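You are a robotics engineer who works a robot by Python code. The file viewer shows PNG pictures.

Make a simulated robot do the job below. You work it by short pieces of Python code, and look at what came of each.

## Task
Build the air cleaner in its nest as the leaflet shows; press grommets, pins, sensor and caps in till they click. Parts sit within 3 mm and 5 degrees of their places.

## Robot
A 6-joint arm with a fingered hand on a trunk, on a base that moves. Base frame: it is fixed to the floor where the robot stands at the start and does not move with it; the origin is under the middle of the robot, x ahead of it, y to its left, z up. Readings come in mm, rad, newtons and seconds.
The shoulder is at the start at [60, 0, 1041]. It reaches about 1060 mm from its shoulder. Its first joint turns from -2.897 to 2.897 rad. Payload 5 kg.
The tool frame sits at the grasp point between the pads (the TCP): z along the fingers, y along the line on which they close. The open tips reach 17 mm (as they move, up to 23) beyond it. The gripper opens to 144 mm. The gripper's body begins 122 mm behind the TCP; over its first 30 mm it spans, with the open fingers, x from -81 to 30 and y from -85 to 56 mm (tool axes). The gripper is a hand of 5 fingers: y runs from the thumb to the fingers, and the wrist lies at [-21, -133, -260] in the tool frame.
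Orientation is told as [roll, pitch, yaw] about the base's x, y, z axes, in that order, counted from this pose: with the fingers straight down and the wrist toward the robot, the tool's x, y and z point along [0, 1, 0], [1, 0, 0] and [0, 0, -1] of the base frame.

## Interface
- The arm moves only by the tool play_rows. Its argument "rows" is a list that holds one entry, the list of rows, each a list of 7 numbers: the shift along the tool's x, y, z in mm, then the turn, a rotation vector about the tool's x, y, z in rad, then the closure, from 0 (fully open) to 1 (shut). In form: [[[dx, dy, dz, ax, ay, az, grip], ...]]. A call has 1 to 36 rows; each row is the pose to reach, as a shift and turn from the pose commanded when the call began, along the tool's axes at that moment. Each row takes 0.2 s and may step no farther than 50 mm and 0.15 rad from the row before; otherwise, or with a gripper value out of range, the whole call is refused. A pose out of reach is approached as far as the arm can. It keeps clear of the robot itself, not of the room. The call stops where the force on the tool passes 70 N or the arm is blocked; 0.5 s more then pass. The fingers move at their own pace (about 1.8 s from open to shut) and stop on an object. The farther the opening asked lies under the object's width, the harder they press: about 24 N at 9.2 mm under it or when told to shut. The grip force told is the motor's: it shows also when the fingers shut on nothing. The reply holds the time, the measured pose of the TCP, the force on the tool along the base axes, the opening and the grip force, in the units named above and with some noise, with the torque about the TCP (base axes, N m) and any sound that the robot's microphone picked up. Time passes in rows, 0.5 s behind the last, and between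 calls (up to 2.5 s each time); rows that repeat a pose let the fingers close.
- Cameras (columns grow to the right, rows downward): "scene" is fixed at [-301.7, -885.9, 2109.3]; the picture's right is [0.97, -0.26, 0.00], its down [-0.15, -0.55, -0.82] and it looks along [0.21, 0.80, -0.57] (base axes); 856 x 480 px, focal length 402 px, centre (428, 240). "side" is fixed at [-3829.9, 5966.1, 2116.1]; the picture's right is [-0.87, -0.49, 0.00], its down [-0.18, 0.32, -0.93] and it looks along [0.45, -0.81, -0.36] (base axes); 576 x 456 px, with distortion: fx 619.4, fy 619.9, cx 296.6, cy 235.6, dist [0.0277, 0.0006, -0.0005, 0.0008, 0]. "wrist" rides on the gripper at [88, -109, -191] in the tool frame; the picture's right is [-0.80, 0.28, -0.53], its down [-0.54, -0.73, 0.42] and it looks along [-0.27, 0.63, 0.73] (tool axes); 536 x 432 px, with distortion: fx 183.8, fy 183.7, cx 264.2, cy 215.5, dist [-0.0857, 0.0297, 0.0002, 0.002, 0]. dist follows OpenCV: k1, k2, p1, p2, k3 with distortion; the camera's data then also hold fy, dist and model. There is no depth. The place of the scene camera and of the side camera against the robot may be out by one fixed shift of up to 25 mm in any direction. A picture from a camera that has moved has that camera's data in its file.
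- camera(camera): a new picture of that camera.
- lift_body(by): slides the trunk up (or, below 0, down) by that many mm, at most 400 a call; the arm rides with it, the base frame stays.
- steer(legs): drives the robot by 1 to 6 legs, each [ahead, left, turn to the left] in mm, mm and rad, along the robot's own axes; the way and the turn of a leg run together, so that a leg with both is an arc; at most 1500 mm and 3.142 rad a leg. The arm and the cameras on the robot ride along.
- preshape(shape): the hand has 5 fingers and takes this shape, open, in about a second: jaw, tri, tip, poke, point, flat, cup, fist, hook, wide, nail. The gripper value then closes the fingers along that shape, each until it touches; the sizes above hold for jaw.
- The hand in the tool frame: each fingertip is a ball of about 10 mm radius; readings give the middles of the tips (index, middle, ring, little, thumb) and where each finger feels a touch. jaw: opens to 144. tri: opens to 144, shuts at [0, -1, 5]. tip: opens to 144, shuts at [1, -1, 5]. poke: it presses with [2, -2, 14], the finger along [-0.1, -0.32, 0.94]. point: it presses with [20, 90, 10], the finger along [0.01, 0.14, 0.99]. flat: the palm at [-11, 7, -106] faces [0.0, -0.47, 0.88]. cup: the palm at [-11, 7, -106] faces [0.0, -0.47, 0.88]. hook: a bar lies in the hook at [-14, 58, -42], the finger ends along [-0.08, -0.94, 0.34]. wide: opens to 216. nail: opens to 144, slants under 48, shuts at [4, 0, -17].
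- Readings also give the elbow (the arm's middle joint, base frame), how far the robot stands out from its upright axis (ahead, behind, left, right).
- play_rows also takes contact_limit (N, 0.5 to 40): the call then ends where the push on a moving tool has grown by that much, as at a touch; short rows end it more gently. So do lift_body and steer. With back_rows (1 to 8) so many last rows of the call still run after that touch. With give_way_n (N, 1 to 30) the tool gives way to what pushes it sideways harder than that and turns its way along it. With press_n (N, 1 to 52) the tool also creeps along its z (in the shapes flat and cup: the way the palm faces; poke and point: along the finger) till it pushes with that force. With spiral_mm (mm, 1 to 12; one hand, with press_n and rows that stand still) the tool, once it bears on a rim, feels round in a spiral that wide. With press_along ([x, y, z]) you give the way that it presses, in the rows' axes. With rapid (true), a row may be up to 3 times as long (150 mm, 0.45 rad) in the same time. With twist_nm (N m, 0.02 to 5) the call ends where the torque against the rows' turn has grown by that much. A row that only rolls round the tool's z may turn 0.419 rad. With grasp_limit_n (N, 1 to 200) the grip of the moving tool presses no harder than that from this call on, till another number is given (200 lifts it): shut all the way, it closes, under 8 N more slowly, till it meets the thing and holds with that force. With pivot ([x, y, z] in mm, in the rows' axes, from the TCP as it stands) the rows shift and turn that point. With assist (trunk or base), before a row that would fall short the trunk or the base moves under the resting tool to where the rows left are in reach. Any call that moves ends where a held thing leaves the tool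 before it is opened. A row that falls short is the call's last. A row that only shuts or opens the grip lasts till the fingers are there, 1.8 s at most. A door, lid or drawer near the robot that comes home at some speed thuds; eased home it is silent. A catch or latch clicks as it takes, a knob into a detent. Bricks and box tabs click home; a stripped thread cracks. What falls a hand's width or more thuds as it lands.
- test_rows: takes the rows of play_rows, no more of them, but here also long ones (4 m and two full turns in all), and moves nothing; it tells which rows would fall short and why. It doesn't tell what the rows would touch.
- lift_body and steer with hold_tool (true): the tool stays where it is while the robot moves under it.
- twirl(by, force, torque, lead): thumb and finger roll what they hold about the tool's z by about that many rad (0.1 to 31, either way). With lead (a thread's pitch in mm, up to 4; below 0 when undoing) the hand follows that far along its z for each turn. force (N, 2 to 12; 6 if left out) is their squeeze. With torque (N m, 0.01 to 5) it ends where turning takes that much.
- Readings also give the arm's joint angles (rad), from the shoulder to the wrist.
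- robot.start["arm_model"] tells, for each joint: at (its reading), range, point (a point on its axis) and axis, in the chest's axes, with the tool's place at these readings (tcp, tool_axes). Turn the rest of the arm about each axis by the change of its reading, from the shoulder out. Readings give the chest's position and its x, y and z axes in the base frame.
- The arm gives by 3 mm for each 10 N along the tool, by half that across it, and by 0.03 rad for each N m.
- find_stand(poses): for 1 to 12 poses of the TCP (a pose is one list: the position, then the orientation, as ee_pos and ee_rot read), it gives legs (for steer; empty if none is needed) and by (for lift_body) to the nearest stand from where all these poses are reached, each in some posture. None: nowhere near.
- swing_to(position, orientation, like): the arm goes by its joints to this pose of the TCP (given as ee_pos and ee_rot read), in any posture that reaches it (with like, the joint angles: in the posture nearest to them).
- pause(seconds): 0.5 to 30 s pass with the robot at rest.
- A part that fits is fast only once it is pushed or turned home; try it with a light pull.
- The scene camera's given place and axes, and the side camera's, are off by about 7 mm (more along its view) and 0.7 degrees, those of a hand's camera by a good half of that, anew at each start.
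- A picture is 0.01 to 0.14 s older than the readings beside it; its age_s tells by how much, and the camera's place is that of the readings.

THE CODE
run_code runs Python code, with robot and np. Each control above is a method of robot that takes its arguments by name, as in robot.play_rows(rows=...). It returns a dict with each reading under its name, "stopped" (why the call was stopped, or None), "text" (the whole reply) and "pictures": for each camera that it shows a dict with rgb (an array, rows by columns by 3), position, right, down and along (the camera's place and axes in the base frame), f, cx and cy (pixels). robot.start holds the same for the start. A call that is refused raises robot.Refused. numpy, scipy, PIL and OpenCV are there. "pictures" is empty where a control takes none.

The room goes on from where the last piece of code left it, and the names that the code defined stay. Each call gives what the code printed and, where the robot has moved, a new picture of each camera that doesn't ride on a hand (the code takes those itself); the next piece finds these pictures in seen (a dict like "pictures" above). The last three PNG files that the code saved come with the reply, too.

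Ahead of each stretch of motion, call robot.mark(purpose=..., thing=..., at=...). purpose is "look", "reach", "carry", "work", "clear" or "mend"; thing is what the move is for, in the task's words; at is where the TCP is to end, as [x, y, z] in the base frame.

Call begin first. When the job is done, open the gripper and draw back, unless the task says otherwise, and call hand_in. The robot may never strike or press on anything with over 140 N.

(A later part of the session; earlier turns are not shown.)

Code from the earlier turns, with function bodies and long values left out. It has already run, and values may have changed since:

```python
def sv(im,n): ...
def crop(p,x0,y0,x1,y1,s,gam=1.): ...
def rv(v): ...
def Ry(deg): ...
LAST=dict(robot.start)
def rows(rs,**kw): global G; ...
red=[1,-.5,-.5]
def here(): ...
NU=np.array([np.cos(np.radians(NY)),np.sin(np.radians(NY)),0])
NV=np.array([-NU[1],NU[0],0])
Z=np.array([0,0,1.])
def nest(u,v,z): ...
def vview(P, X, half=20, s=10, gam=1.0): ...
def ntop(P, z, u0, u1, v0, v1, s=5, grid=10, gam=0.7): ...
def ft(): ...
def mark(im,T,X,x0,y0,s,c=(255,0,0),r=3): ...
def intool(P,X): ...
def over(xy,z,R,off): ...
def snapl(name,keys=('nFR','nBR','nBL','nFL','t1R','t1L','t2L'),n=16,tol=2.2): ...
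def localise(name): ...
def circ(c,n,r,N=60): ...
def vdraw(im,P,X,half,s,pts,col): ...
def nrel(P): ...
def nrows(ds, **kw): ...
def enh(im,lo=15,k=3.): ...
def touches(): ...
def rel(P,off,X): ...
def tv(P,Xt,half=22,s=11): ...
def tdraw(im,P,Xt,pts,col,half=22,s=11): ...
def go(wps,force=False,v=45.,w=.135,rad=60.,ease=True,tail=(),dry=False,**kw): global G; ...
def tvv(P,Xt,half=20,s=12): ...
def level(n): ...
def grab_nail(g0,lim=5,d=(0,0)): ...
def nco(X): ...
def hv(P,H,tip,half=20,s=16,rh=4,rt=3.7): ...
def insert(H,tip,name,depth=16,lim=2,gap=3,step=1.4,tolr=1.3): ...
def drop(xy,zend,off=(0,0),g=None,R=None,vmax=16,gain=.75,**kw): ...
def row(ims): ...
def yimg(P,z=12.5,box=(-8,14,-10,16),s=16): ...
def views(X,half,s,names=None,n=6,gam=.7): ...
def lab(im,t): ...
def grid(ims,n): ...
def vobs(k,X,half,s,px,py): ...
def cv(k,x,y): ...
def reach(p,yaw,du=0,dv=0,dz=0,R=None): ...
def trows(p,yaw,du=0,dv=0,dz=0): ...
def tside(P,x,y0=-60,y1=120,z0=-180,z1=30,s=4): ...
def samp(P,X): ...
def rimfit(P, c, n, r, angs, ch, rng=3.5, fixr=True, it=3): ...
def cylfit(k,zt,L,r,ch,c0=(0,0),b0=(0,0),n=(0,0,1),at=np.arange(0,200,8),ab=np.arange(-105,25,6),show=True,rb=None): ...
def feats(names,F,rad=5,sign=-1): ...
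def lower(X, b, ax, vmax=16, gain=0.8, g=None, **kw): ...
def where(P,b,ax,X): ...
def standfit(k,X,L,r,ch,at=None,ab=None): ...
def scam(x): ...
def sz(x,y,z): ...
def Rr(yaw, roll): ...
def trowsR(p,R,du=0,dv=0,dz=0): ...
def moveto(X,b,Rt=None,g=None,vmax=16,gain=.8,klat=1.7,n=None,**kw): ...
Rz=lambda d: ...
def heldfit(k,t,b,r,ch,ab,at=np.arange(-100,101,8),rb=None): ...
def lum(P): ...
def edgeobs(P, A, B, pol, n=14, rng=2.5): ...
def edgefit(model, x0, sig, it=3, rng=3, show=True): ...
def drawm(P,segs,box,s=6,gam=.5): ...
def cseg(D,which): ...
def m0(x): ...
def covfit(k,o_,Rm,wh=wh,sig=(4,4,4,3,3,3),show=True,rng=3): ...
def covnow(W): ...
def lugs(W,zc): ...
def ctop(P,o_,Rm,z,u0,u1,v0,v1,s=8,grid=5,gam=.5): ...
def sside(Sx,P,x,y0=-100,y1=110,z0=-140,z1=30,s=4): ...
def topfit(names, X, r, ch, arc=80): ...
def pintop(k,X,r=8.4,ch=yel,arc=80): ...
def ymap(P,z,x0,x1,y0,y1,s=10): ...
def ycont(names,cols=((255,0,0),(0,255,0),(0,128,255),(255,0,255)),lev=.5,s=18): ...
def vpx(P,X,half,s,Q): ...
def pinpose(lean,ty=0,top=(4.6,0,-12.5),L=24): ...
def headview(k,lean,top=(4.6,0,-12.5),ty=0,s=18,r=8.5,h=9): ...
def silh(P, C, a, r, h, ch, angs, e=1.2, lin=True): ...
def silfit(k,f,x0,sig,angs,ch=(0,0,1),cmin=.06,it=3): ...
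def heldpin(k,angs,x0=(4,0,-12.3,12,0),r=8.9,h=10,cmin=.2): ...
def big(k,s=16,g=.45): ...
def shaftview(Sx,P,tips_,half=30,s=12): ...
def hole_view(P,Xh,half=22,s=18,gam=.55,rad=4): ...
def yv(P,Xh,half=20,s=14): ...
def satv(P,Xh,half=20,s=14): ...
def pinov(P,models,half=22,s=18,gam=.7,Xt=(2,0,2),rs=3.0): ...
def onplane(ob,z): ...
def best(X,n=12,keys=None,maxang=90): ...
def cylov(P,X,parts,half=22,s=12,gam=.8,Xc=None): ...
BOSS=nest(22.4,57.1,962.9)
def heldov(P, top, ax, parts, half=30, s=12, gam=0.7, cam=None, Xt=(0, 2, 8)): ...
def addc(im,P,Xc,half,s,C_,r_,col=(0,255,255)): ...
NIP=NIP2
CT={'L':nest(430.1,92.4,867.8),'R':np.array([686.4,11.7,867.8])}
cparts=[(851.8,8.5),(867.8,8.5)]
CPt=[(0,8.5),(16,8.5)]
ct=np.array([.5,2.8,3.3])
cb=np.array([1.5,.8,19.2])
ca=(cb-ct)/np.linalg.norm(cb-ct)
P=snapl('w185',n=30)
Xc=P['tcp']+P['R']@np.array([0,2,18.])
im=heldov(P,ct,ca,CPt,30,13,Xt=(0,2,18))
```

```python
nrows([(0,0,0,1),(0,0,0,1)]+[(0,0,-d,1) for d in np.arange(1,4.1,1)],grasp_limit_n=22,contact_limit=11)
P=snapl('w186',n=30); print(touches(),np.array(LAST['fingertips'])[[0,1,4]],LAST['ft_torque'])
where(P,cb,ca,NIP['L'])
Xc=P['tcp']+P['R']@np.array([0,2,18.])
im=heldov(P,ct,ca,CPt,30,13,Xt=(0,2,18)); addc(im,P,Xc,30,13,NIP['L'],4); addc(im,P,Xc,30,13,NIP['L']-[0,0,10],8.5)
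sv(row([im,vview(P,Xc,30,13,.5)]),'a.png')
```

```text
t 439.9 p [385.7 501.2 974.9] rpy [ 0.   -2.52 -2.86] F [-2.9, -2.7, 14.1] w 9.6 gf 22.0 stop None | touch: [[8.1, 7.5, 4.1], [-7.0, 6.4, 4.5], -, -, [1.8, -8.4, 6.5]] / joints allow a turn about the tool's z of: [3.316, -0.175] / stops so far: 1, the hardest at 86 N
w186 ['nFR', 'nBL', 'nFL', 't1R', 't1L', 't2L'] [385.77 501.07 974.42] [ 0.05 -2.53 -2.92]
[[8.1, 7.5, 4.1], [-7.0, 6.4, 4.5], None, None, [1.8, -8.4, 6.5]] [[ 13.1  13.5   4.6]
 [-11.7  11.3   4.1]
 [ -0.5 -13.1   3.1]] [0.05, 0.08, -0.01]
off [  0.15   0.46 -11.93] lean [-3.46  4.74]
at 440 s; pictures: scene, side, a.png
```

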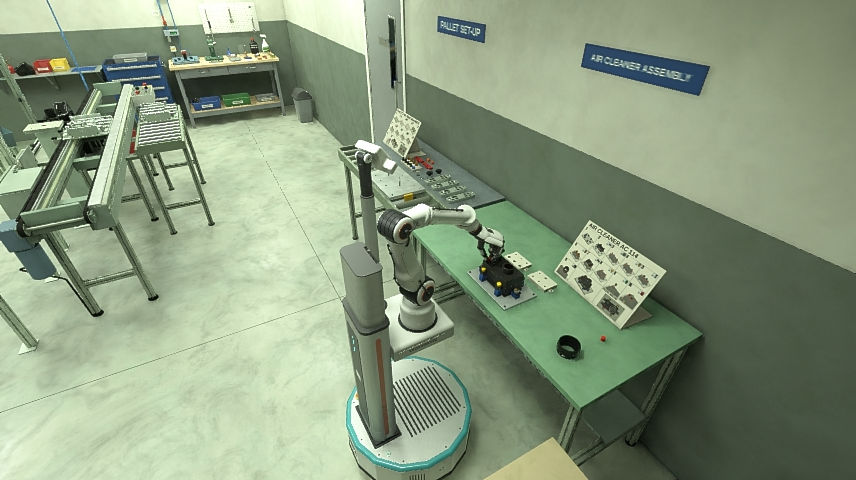

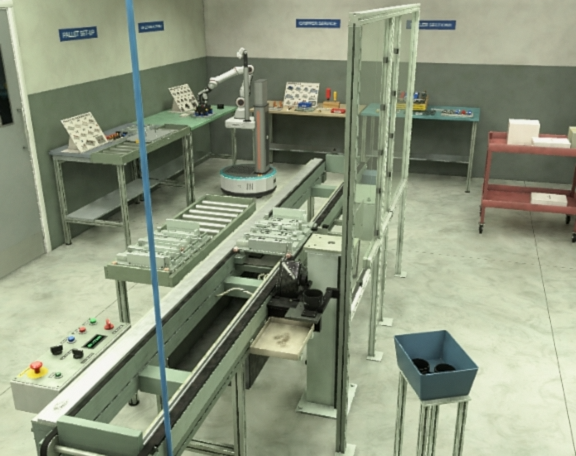

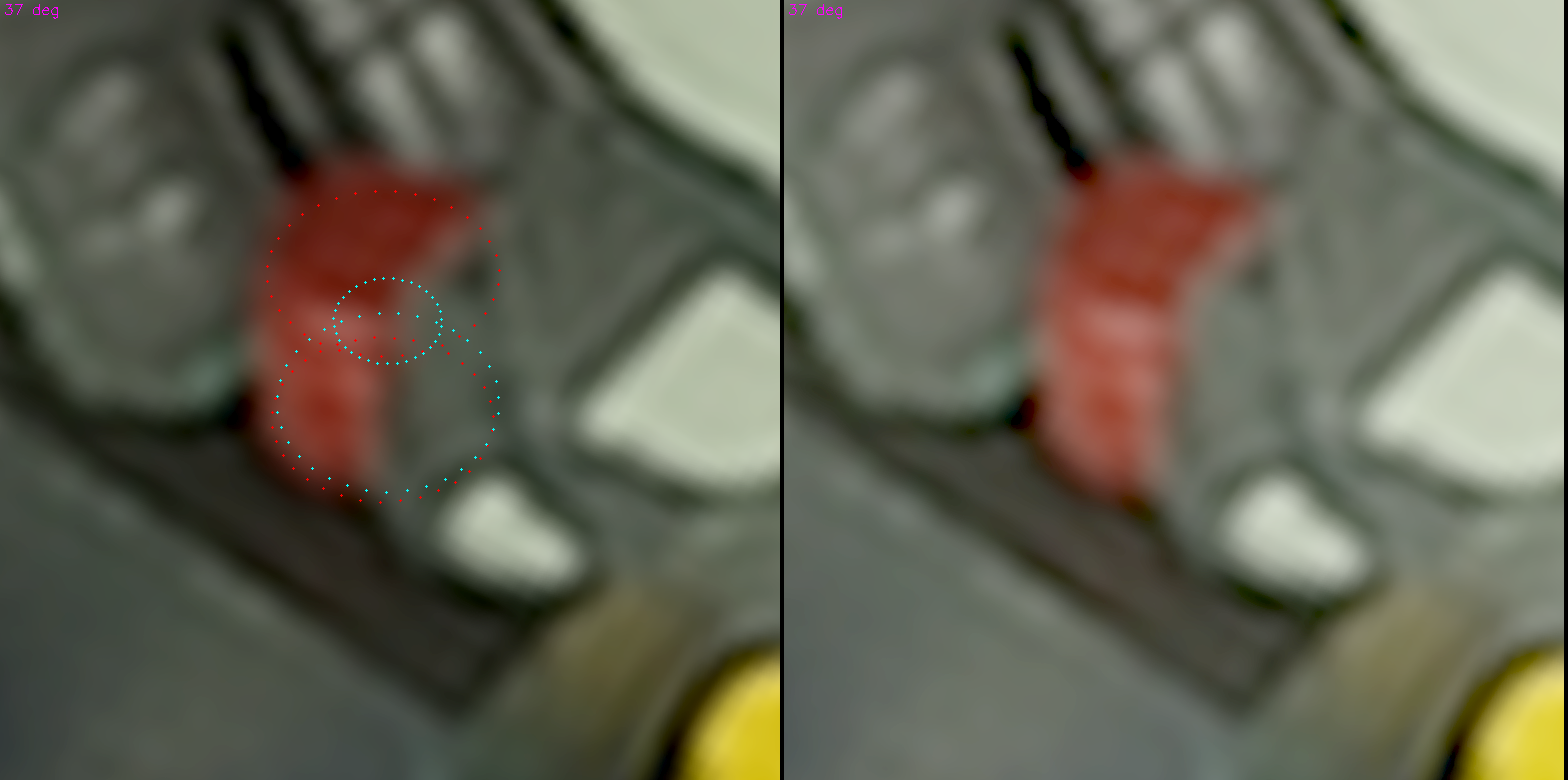

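```python
nrows([(0,0,2.5,.9),(0,0,4.5,.88),(0,0,7,.88),(0,0,8.8,.88),(0,0,8.8,1)],grasp_limit_n=20)
P=snapl('w187',n=20); print(touches(),np.array(LAST['fingertips'])[[0,1,4]],LAST['ft_torque'])
where(P,cb,ca,NIP['L'])
Xc=NIP['L']
im=vview(P,Xc,26,14,.7)
for z in (957,973): addc(im,P,Xc,26,14,np.r_[NIP['L'][:2],z],8.5)
sv(im,'a.png')
```

```text
t 441.3 p [387.6 502.7 975.2] rpy [-0.11 -2.29 -3.09] F [0.7, 0.2, -0.3] w 11.7 gf 20.0 stop None | touch: [[7.1, 7.7, 4.9], [-4.7, 9.2, 5.3], -, -, [0.2, -7.6, 4.0]] / joints allow a turn about the tool's z of: [3.316, -0.175] / stops so far: 1, the hardest at 86 N
w187 ['nFR', 'nBL', 'nFL', 't1R', 't1L', 't2L'] [385.96 501.52 976.01] [-0.11 -2.33 -3.05]
[[7.1, 7.7, 4.9], [-4.7, 9.2, 5.3], None, None, [0.2, -7.6, 4.0]] [[ 11.6  14.7   6. ]
 [-11.7  14.9   4.7]
 [  0.8 -17.3   4.4]] [0.0, 0.03, 0.01]
off [  0.37   0.82 -10.34] lean [-3.68  4.66]
at 441 s; pictures: scene, side, a.png
```

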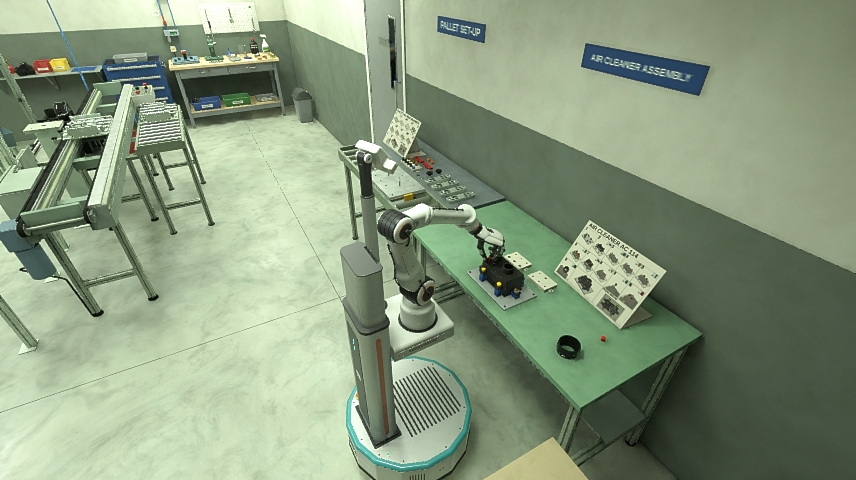

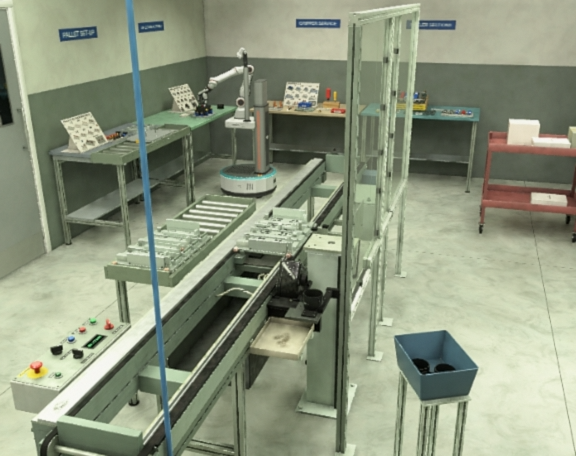

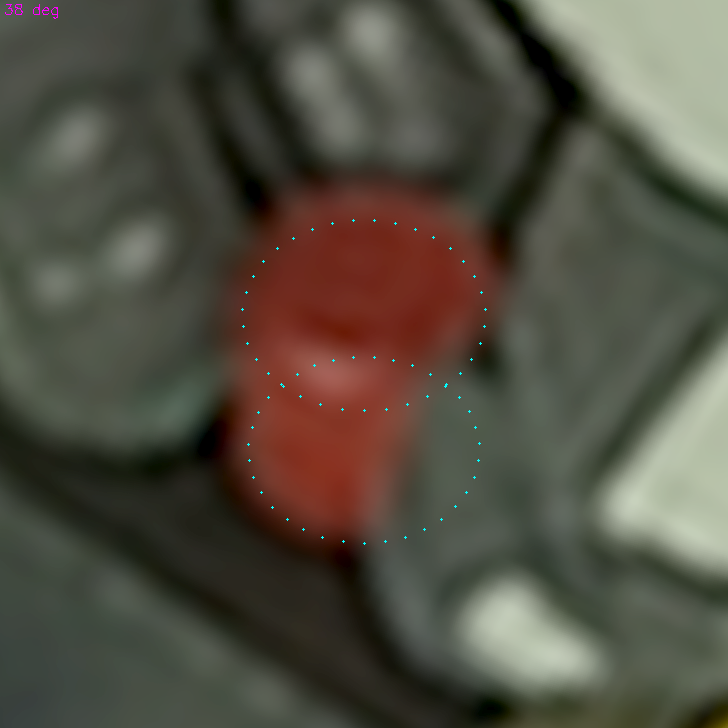

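```python
nrows([(0,0,0,.88),(0,0,2,.88),(-.3,-.3,3.8,.88),(-.3,-.3,3.8,1)],grasp_limit_n=20)
print(touches())
nrows([(0,0,-d,1) for d in np.arange(1.3,14.5,1.3)],contact_limit=22)
P=snapl('w188',n=20); print(touches(),np.array(LAST['fingertips'])[[0,1,4]],LAST['ft_torque'])
where(P,cb,ca,NIP['L'])
Xc=NIP['L']
im=vview(P,Xc,26,14,.7)
for z in (957,973): addc(im,P,Xc,26,14,np.r_[NIP['L'][:2],z],8.5)
sv(im,'a.png')
```

```text
t 443.8 p [387.2 500.6 979. ] rpy [-0.11 -2.29 -3.09] F [-1.6, 0.8, 0.6] w 8.6 gf 14.1 stop None | touch: [[7.4, 7.9, 5.3], [-6.8, 6.3, 5.3], -, -, [-0.4, -6.9, 5.2]] / joints allow a turn about the tool's z of: [3.316, -0.175] / stops so far: 1, the hardest at 86 N
[[7.4, 7.9, 5.3], [-6.8, 6.3, 5.3], None, None, [-0.4, -6.9, 5.2]]
t 446.7 p [386.2 501.9 977.2] rpy [ 0.23 -2.64 -2.98] F [-1.6, 0.2, 6.1] w 7.5 gf 20.2 stop stopped in row 11: the force on the tool changed by as much as was asked; the commanded pose now lies on the row's line, as far along as the tool got | touch: [[7.8, 6.7, 4.9], [-7.0, 6.9, 5.0], -, -, [-1.1, -6.3, 5.5]] / joints allow a turn about the tool's z of: [3.316, -0.175] / heard: snap / stops so far: 1, the hardest at 86 N / stopped in row 11: the force on the tool changed by as much as was asked; the commanded pose now lies on the row's line, as far along as the tool got
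w188 ['nFR', 'nBL', 'nFL', 't1R', 't1L', 't2L'] [386.04 501.13 977.73] [ 0.2  -2.75 -2.96]
[[7.8, 6.7, 4.9], [-7.0, 6.9, 5.0], None, None, [-1.1, -6.3, 5.5]] [[ 12.6  12.1   5.8]
 [-13.2  12.3   4.9]
 [ -0.8 -14.9   2.7]] [0.0, 0.03, -0.04]
off [ 0.52  0.49 -8.61] lean [-3.2   4.83]
at 447 s; pictures: scene, side, a.png
```

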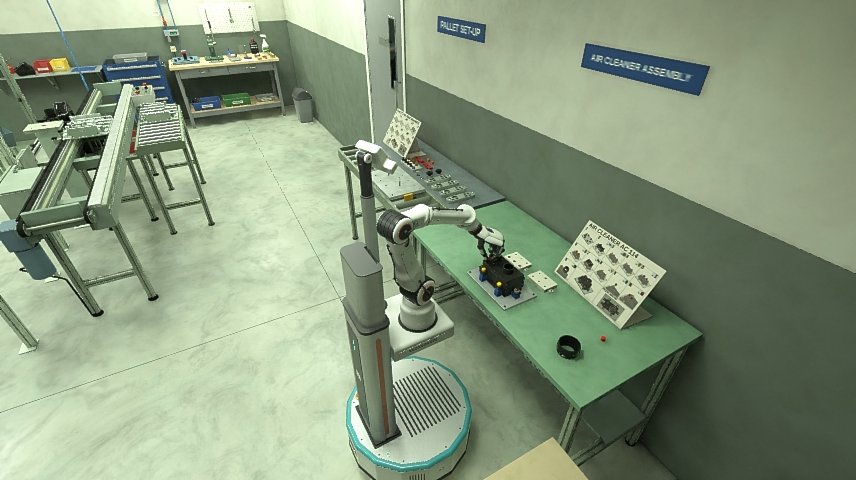

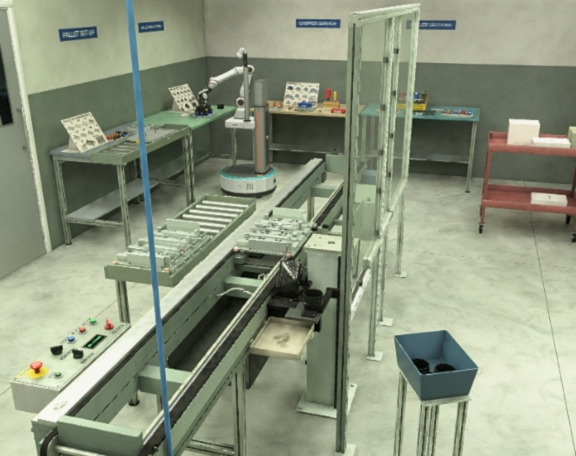

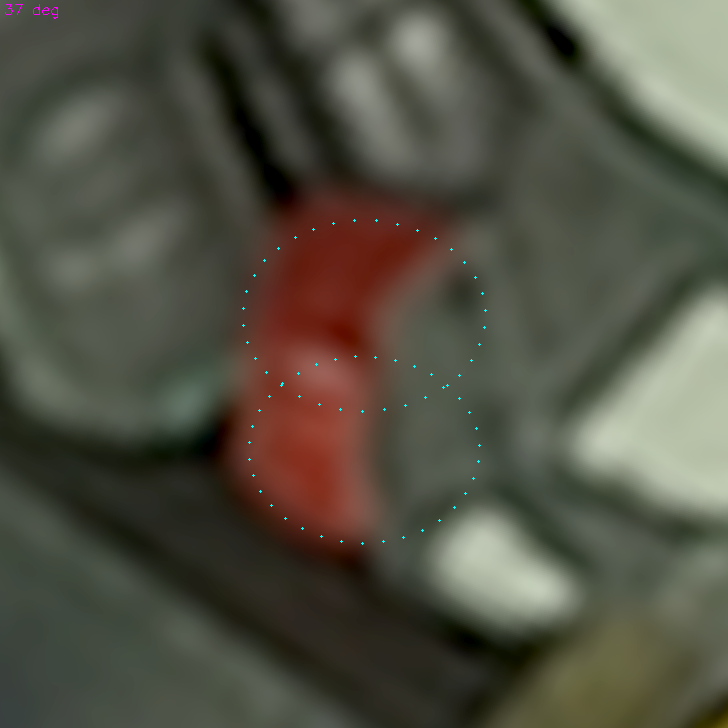

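```python
for yaw in (-15,-25,-35,-45):
    R_=Ry(yaw)@rv(np.radians([-1.5,0,0])); print(yaw,trowsR(CT['R']+[0,0,3],R_)[:22],np.round(reach(CT['R']+[0,0,3],0,R=R_)[1:],2))
robot.mark(purpose='clear',thing='red cap 1',at=[float(x) for x in here()[0]+[0,0,48]])
nrows([(0,0,2,.9),(0,0,3.5,.85),(0,0,9,.83),(0,0,26,.83),(0,-4,51,.83)])
P=snapl('w189',n=20)
im=vview(P,NIP['L'],26,12,.7)
for z in (957,973): addc(im,P,NIP['L'],26,12,np.r_[NIP['L'][:2],z],8.5)
sv(row([im,cylov(P,BOSS,[(963,10.2),(978.5,10.2),(988.5,5.2)],26,12),ntop(P,967.3,-50,-10,10,50,15)]),'a.png')
```

```text
-15 every row is in reach  [0.   0.22 1.17]
-25 every row is in reach  [0.   0.21 1.14]
-35 every row is in reach  [0.   0.21 1.13]
-45 every row is in reach  [0.   0.22 1.14]
t 448.2 p [ 388.5  497.6 1025.2] rpy [-0.23 -2.29 -2.98] F [-0.3, 0.4, -1.3] w 25.6 gf 0.0 stop None | joints allow a turn about the tool's z of: [3.491, -0.349] / stops so far: 1, the hardest at 86 N
w189 ['nFR', 'nBL', 'nFL', 't1R', 't1L', 't2L'] [ 387.56  498.3  1026.83] [-0.18 -2.24 -2.95]
at 448 s; pictures: scene, side, a.png
```

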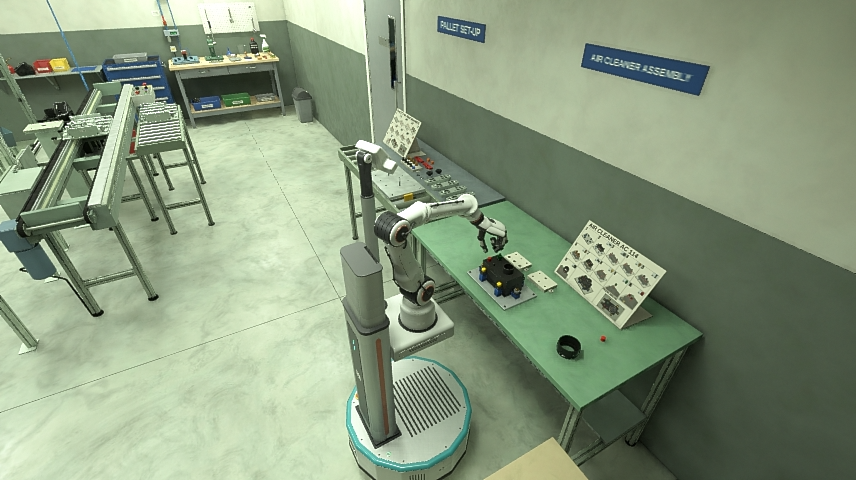

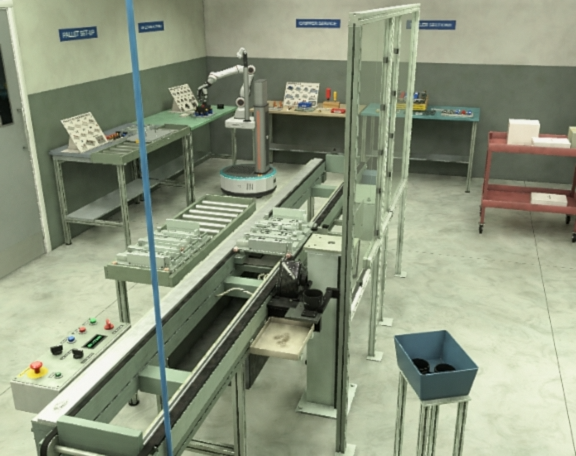

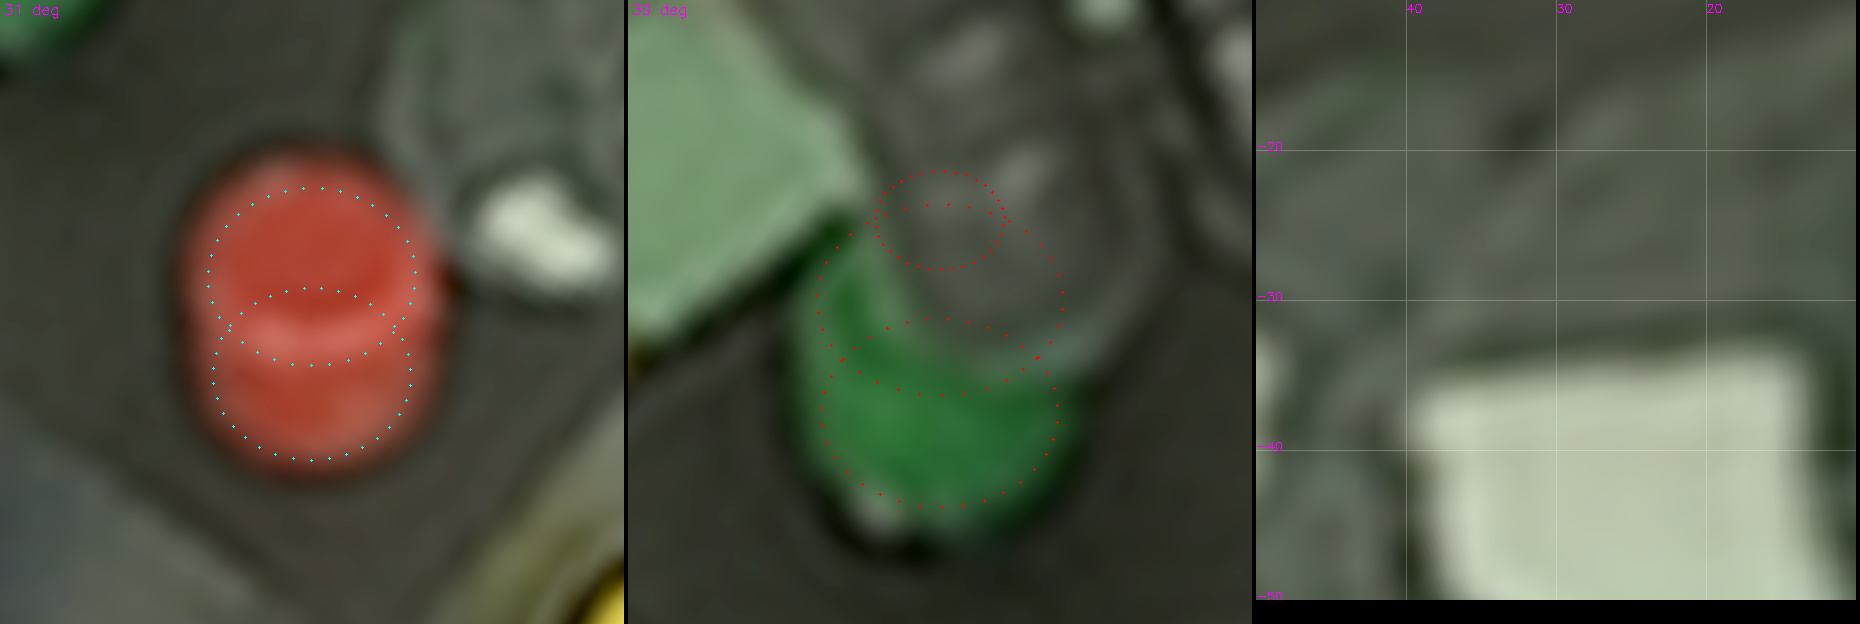

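```python
Rk=Ry(-20)@rv(np.radians([-1.5,0,0]))
CG=np.array([0.9,2.6,3.2])
robot.mark(purpose='reach',thing='red cap 2',at=[float(x) for x in CT['R']-Rk@CG])
pe=CT['R']+[0,0,40]-Rk@CG
wps=[(nest(25,-90,1045),Ry(-10),.83),(pe+[0,0,50.]+45*NV-15*NU,Rk,.83),(pe,Rk,.83)]
go(wps,v=44,rad=80)
P=snapl('w190')
t_,b_=standfit('w190',CT['R'],16,8.5,red)
where(P,CG,np.array([0,0,1.]),(t_+b_)/2+[0,0,8])
sv(row([cylov(P,t_,cparts,40,9),crop(P,0,0,536,432,1.8,.7)]),'a.png')
```

```text
rows 16 maxerr 0.0000 minsv 0.23 minmarg 0.27 maxdq 0.13 qend [ 0.75  0.59  0.    1.39  0.04  0.58 -0.43]
t 452.6 p [680.8   9.9 908. ] rpy [  0.17  -1.43 -20.23] F [0.1, 0.6, -0.2] w 25.6 gf 0.0 stop None | joints allow a turn about the tool's z of: [0.0, -1.222] / stops so far: 1, the hardest at 86 N
w190 [] [680.06  10.38 907.59] [  0.21  -1.47 -20.16]
w190 top [ 154.3  -472.35  867.8 ] (8.5, 0.19) bot [ 154.25 -472.87  851.8 ] (8.5, 0.12)
off [-3.09 -1.37 36.66] lean [ 1.35 -0.63]
at 453 s; pictures: scene, side, a.png
```

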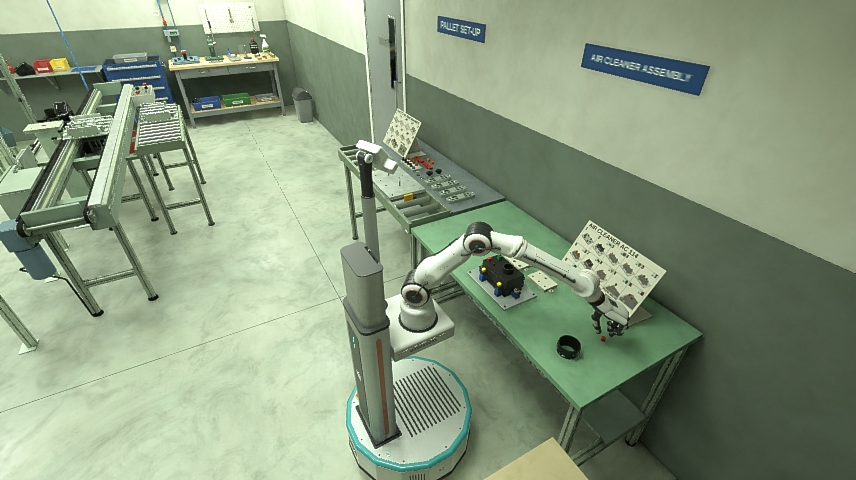

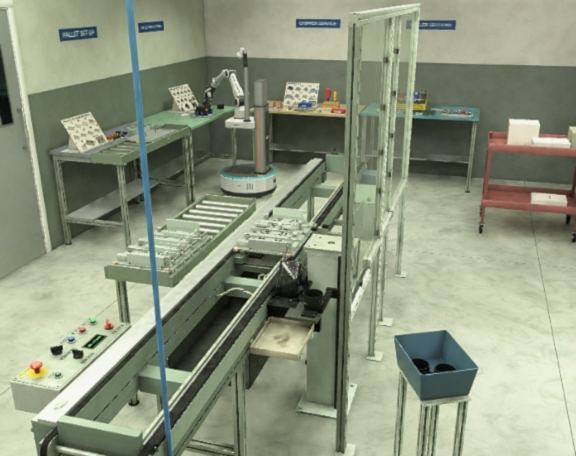

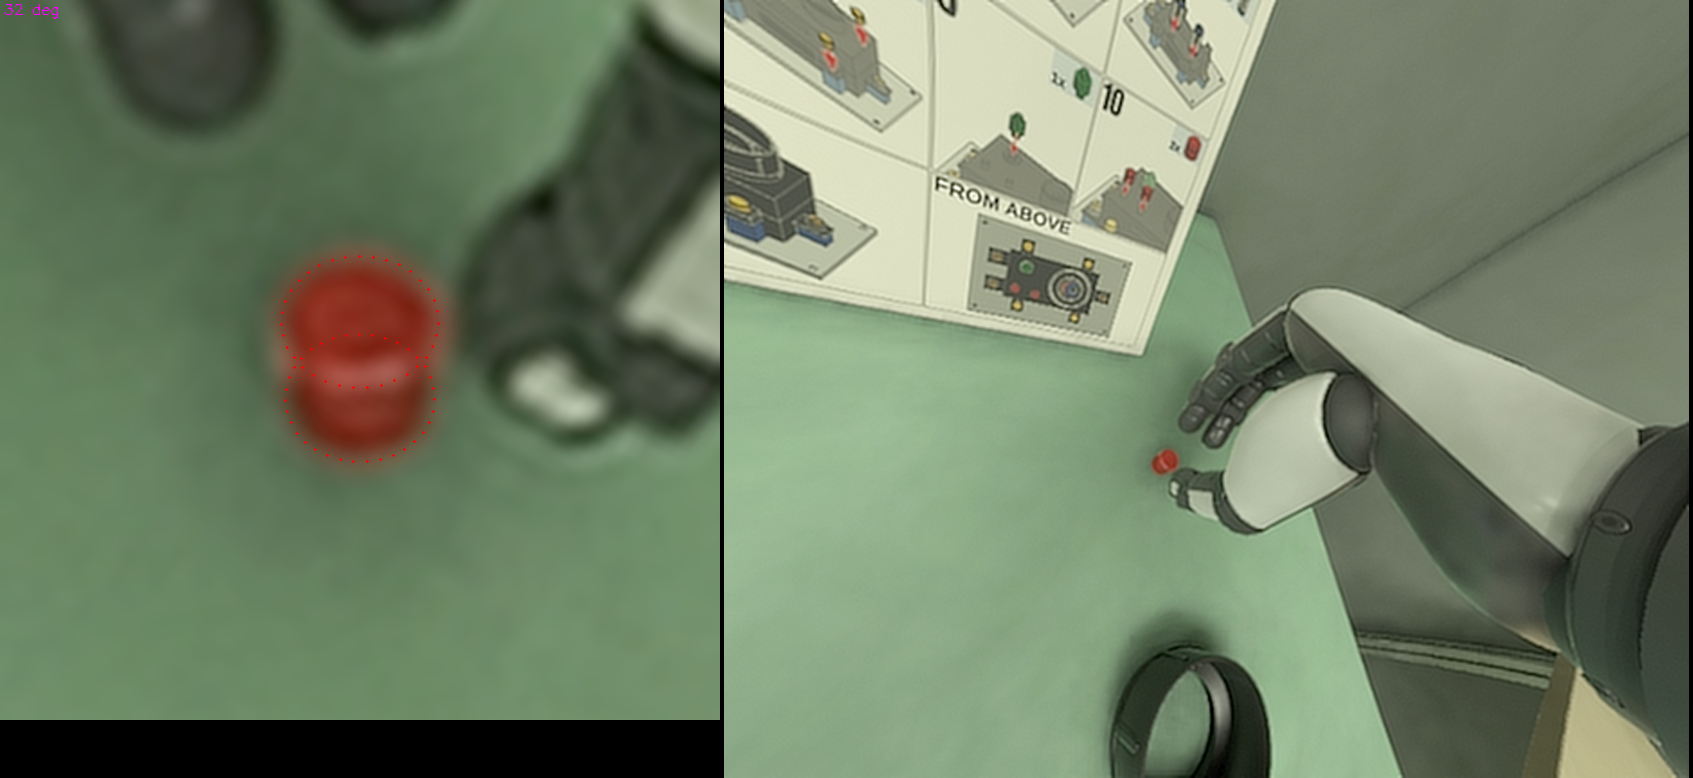

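```python
CT['R']=(t_+b_)/2+[0,0,8]
moveto(CT['R']+[0,0,.5],CG,Rk,vmax=10,klat=2.0,contact_limit=3)
P=snapl('w191')
t_,b_=standfit('w191',CT['R'],16,8.5,red,ab=np.arange(-70,11,6))
where(P,CG,np.array([0,0,1.]),(t_+b_)/2+[0,0,8]); print(touches(), intool(P,t_),intool(P,b_))
sv(row([cylov(P,t_,cparts,35,10)]),'a.png')
```

```text
corr [2.23 1.67] turn [-0.03 -0.2  -0.16] rows 6
t 454.6 p [683.5  11.  871.8] rpy [  0.17  -1.43 -20.  ] F [-0.1, -0.4, 0.2] w 25.6 gf 0.1 stop None | joints allow a turn about the tool's z of: [0.0, -1.222] / stops so far: 1, the hardest at 86 N
w191 [] [683.46  11.38 872.02] [  0.28  -1.39 -20.03]
w191 top [ 154.69 -472.55  867.8 ] (8.5, 0.26) bot [ 154.29 -472.46  851.8 ] (8.5, 0.16)
off [ 0.22 -1.25  1.09] lean [ 1.32 -0.52]
[None, None, None, None, None] [1.89 1.9  4.28] [ 1.67  1.13 20.26]
at 455 s; pictures: scene, side, a.png
```

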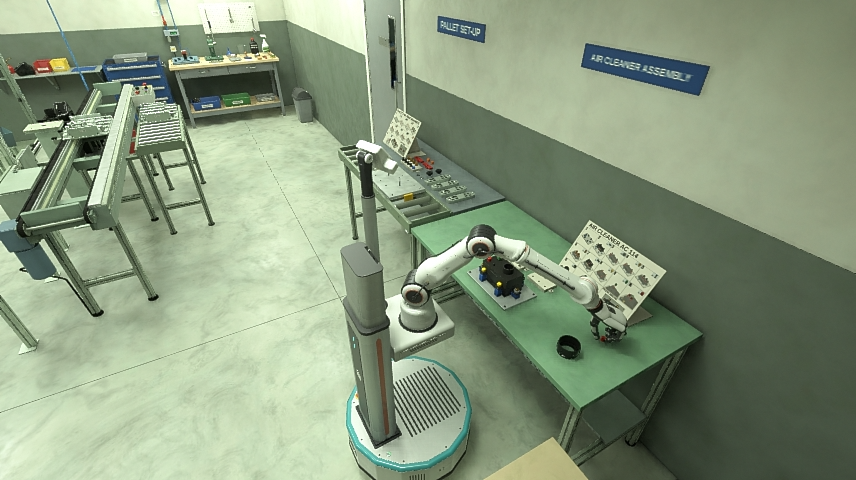

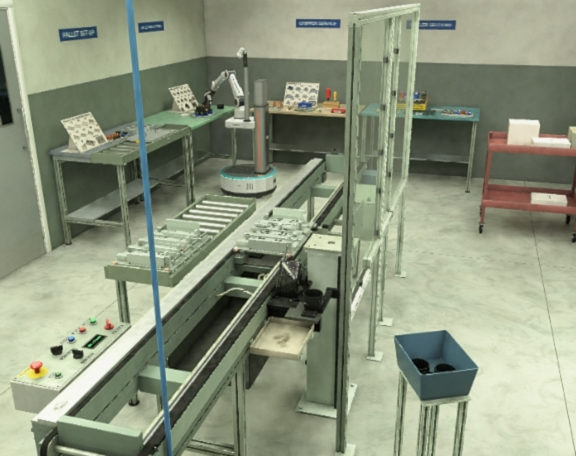

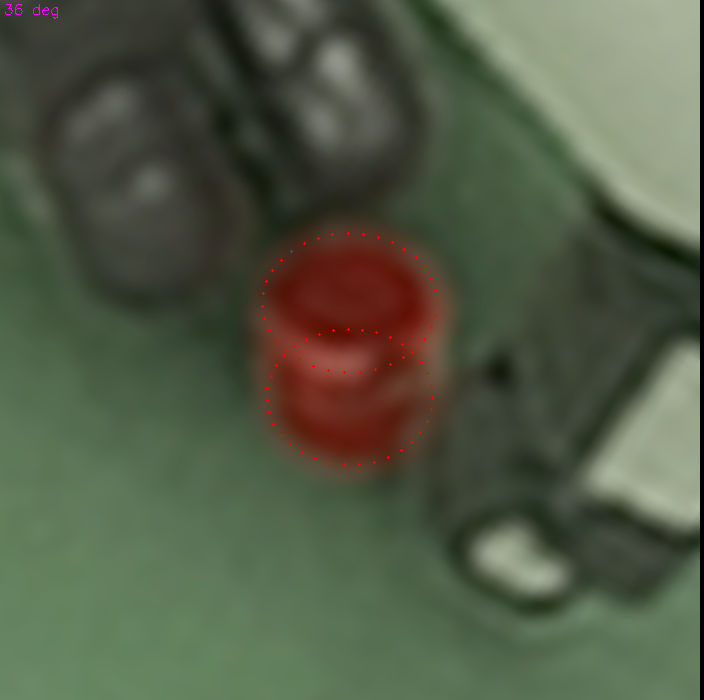

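```python
d=[.6,-.6,1.3]
rows([[*d,0,0,0,.86],[*d,0,0,0,1]],grasp_limit_n=9)
print(touches(),np.array(LAST['fingertips'])[[0,1,4]])
P=snapl('w192')
ct=np.array([1.0,2.7,intool(P,t_)[2]]); ca=P['R'].T@-Z; print(intool(P,t_))
sv(row([heldov(P,ct,ca,CPt,26,14),vview(P,P['tcp']+P['R']@np.array([0,2,8.]),26,14,.7)]),'a.png')
```

```text
t 456.2 p [684.1  11.6 871.1] rpy [  0.11  -1.43 -20.17] F [0.0, 0.4, 0.5] w 8.4 gf 8.9 stop None | touch: [[8.0, 8.4, 5.3], [-7.2, 6.8, 5.7], -, -, [1.0, -7.9, 4.5]] / joints allow a turn about the tool's z of: [0.0, -1.222] / stops so far: 1, the hardest at 86 N
[[8.0, 8.4, 5.3], [-7.2, 6.8, 5.7], None, None, [1.0, -7.9, 4.5]] [[ 12.9  13.4   6.8]
 [-12.3  10.8   5.1]
 [  0.1 -16.5   4.2]]
w192 [] [683.34  11.04 870.85] [  0.2   -1.42 -20.15]
[2.27 1.92 3.1 ]
at 456 s; pictures: scene, side, a.png
```

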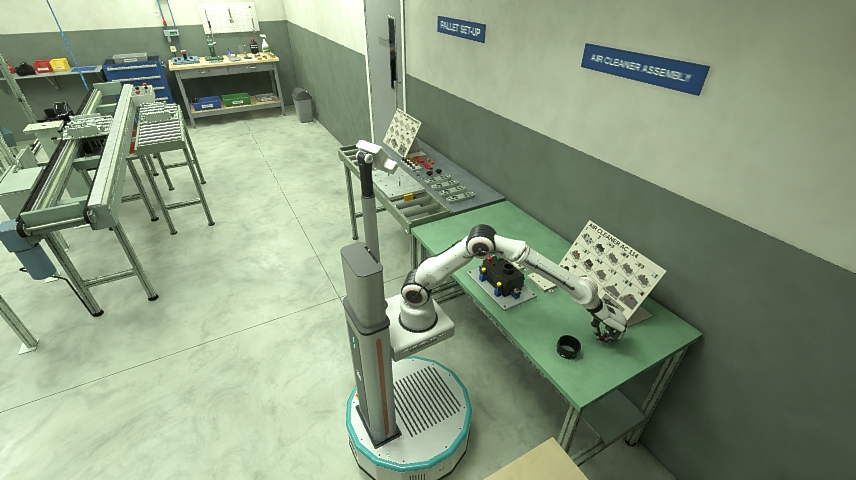

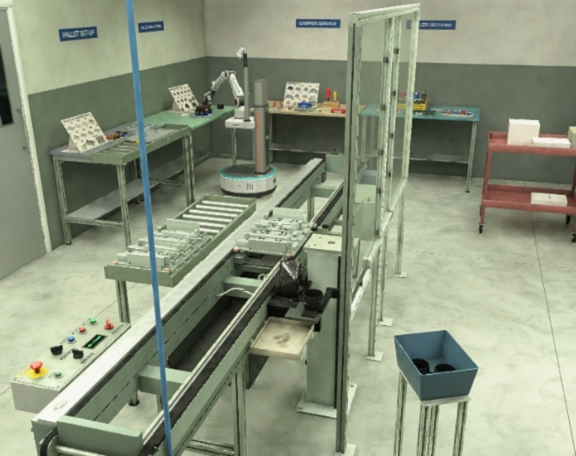

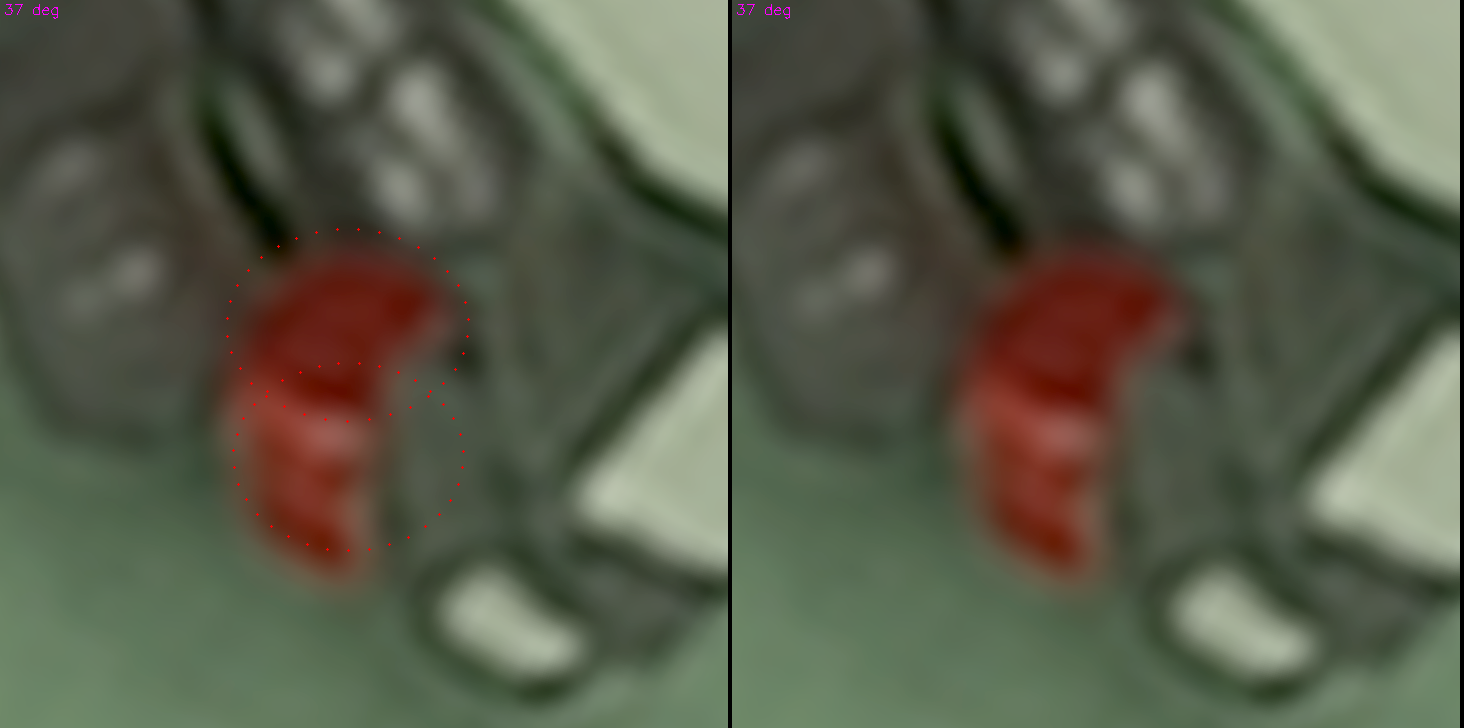

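```python
ct=np.array([1.6,1.4,3.3]); cb=np.array([2.0,.4,19.3]); ca=(cb-ct)/np.linalg.norm(cb-ct)
Rn=Ry(-14)@rv(np.radians([-1.5,0,0]))
robot.mark(purpose='carry',thing='red cap 2',at=[float(x) for x in NIP['R']-Rn@cb-[0,0,10]])
pe=NIP['R']+[0,0,36]-Rn@cb
pa,Ra=here()
wps=[(pa+[0,0,55.],Ra,1.),(nest(50,-190,1045),Rn,1.),(pe+[0,0,12.]+12*NU-32*NV,Rn,1.),(pe,Rn,1.)]
go(wps,v=40,rad=60)
P=snapl('w193',n=30); print(touches())
where(P,cb,ca,NIP['R'])
Xc=P['tcp']+P['R']@np.array([0,2,25.])
im=heldov(P,ct,ca,CPt,36,11,Xt=(0,2,25)); addc(im,P,Xc,36,11,NIP['R'],4); addc(im,P,Xc,36,11,NIP['R']-[0,0,10],4)
sv(row([im,vview(P,Xc,36,11,.55)]),'a.png')
```

```text
rows 17 maxerr 0.0000 minsv 0.22 minmarg 0.26 maxdq 0.14 qend [-0.26 -0.45  0.    2.31 -0.87  0.99  0.79]
t 460.7 p [ 391.9  460.6 1021.5] rpy [ -0.11  -1.55 -14.09] F [0.5, 0.4, -0.6] w 8.3 gf 8.4 stop None | touch: [[6.9, 7.6, 4.7], [-5.9, 7.0, 4.8], -, -, [0.7, -8.1, 4.8]] / joints allow a turn about the tool's z of: [3.316, -0.349] / stops so far: 1, the hardest at 86 N
w193 ['nBL', 'nFL', 't1L', 't2L'] [ 390.71  460.83 1021.19] [ -0.11  -1.53 -14.08]
[[6.9, 7.6, 4.7], [-5.9, 7.0, 4.8], None, None, [0.7, -8.1, 4.8]]
off [-1.07  0.48 34.4 ] lean [-1.23  2.1 ]
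at 461 s; pictures: scene, side, a.png
```

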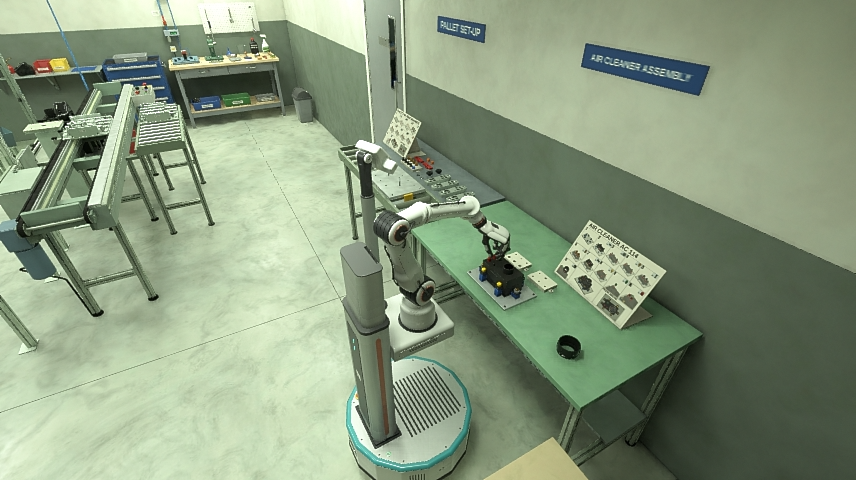

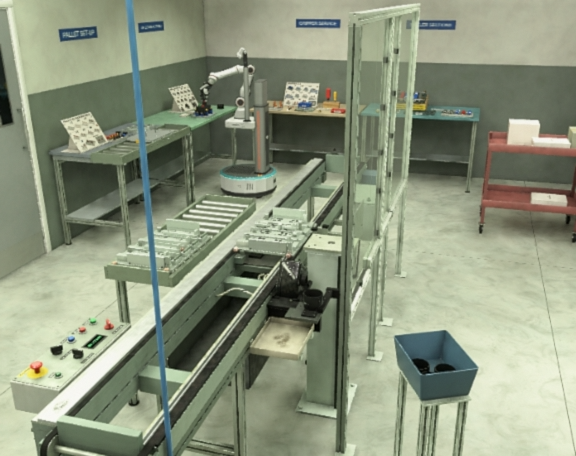

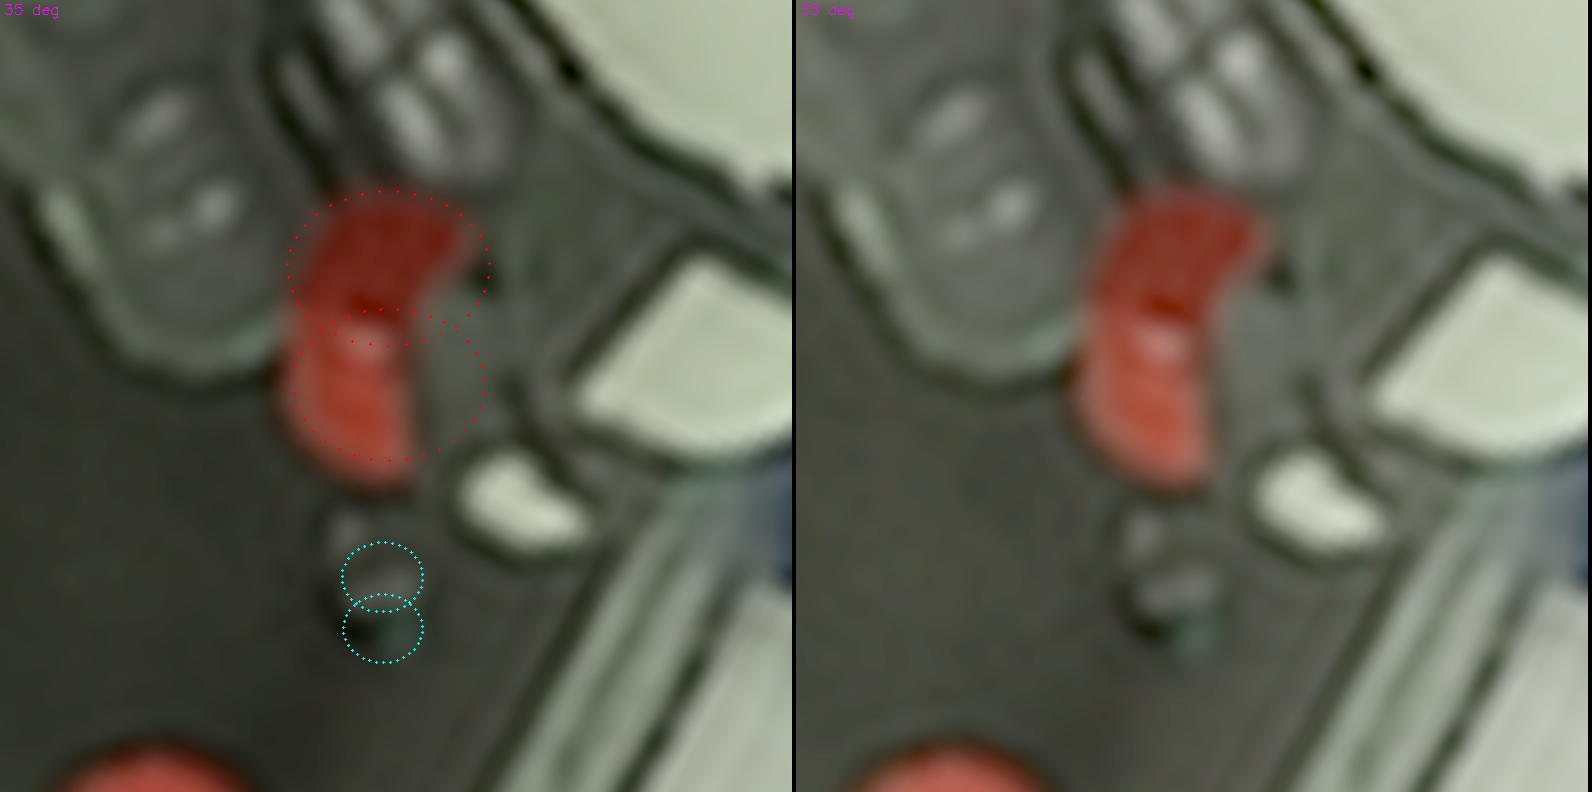

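```python
ct=np.array([1.3,1.0,3.6]); cb=np.array([2.0,-.7,19.5]); ca=(cb-ct)/np.linalg.norm(cb-ct)
moveto(NIP['R']+[0,0,4],cb,Rn,vmax=11)
P=snapl('w194',n=30); print(touches(),np.array(LAST['fingertips'])[[0,1,4]])
where(P,cb,ca,NIP['R'])
Xc=P['tcp']+P['R']@np.array([0,2,18.])
im=heldov(P,ct,ca,CPt,30,13,Xt=(0,2,18)); addc(im,P,Xc,30,13,NIP['R'],4); addc(im,P,Xc,30,13,NIP['R']-[0,0,10],4)
sv(row([im,vview(P,Xc,30,13,.5)]),'a.png')
```

```text
corr [ 1.77 -0.39] turn [ 0.03  0.12 -0.08] rows 5
t 462.1 p [393.9 461.9 990.1] rpy [ -0.11  -1.55 -14.09] F [-1.0, -0.4, -0.2] w 8.3 gf 9.0 stop None | touch: [[7.4, 8.1, 4.3], [-4.8, 7.0, 4.9], -, -, [0.9, -8.0, 4.6]] / joints allow a turn about the tool's z of: [3.316, -0.349] / stops so far: 1, the hardest at 86 N
w194 ['nFR', 'nBL', 'nFL', 't1R', 't1L', 't2L'] [393.09 461.16 990.77] [ -0.09  -1.59 -14.12]
[[7.4, 8.1, 4.3], [-4.8, 7.0, 4.9], None, None, [0.9, -8.0, 4.6]] [[ 12.2  12.3   6. ]
 [-12.3  10.5   5.7]
 [  0.1 -16.5   4.2]]
off [0.38 0.76 3.75] lean [-2.91  4.2 ]
at 462 s; pictures: scene, side, a.png
```

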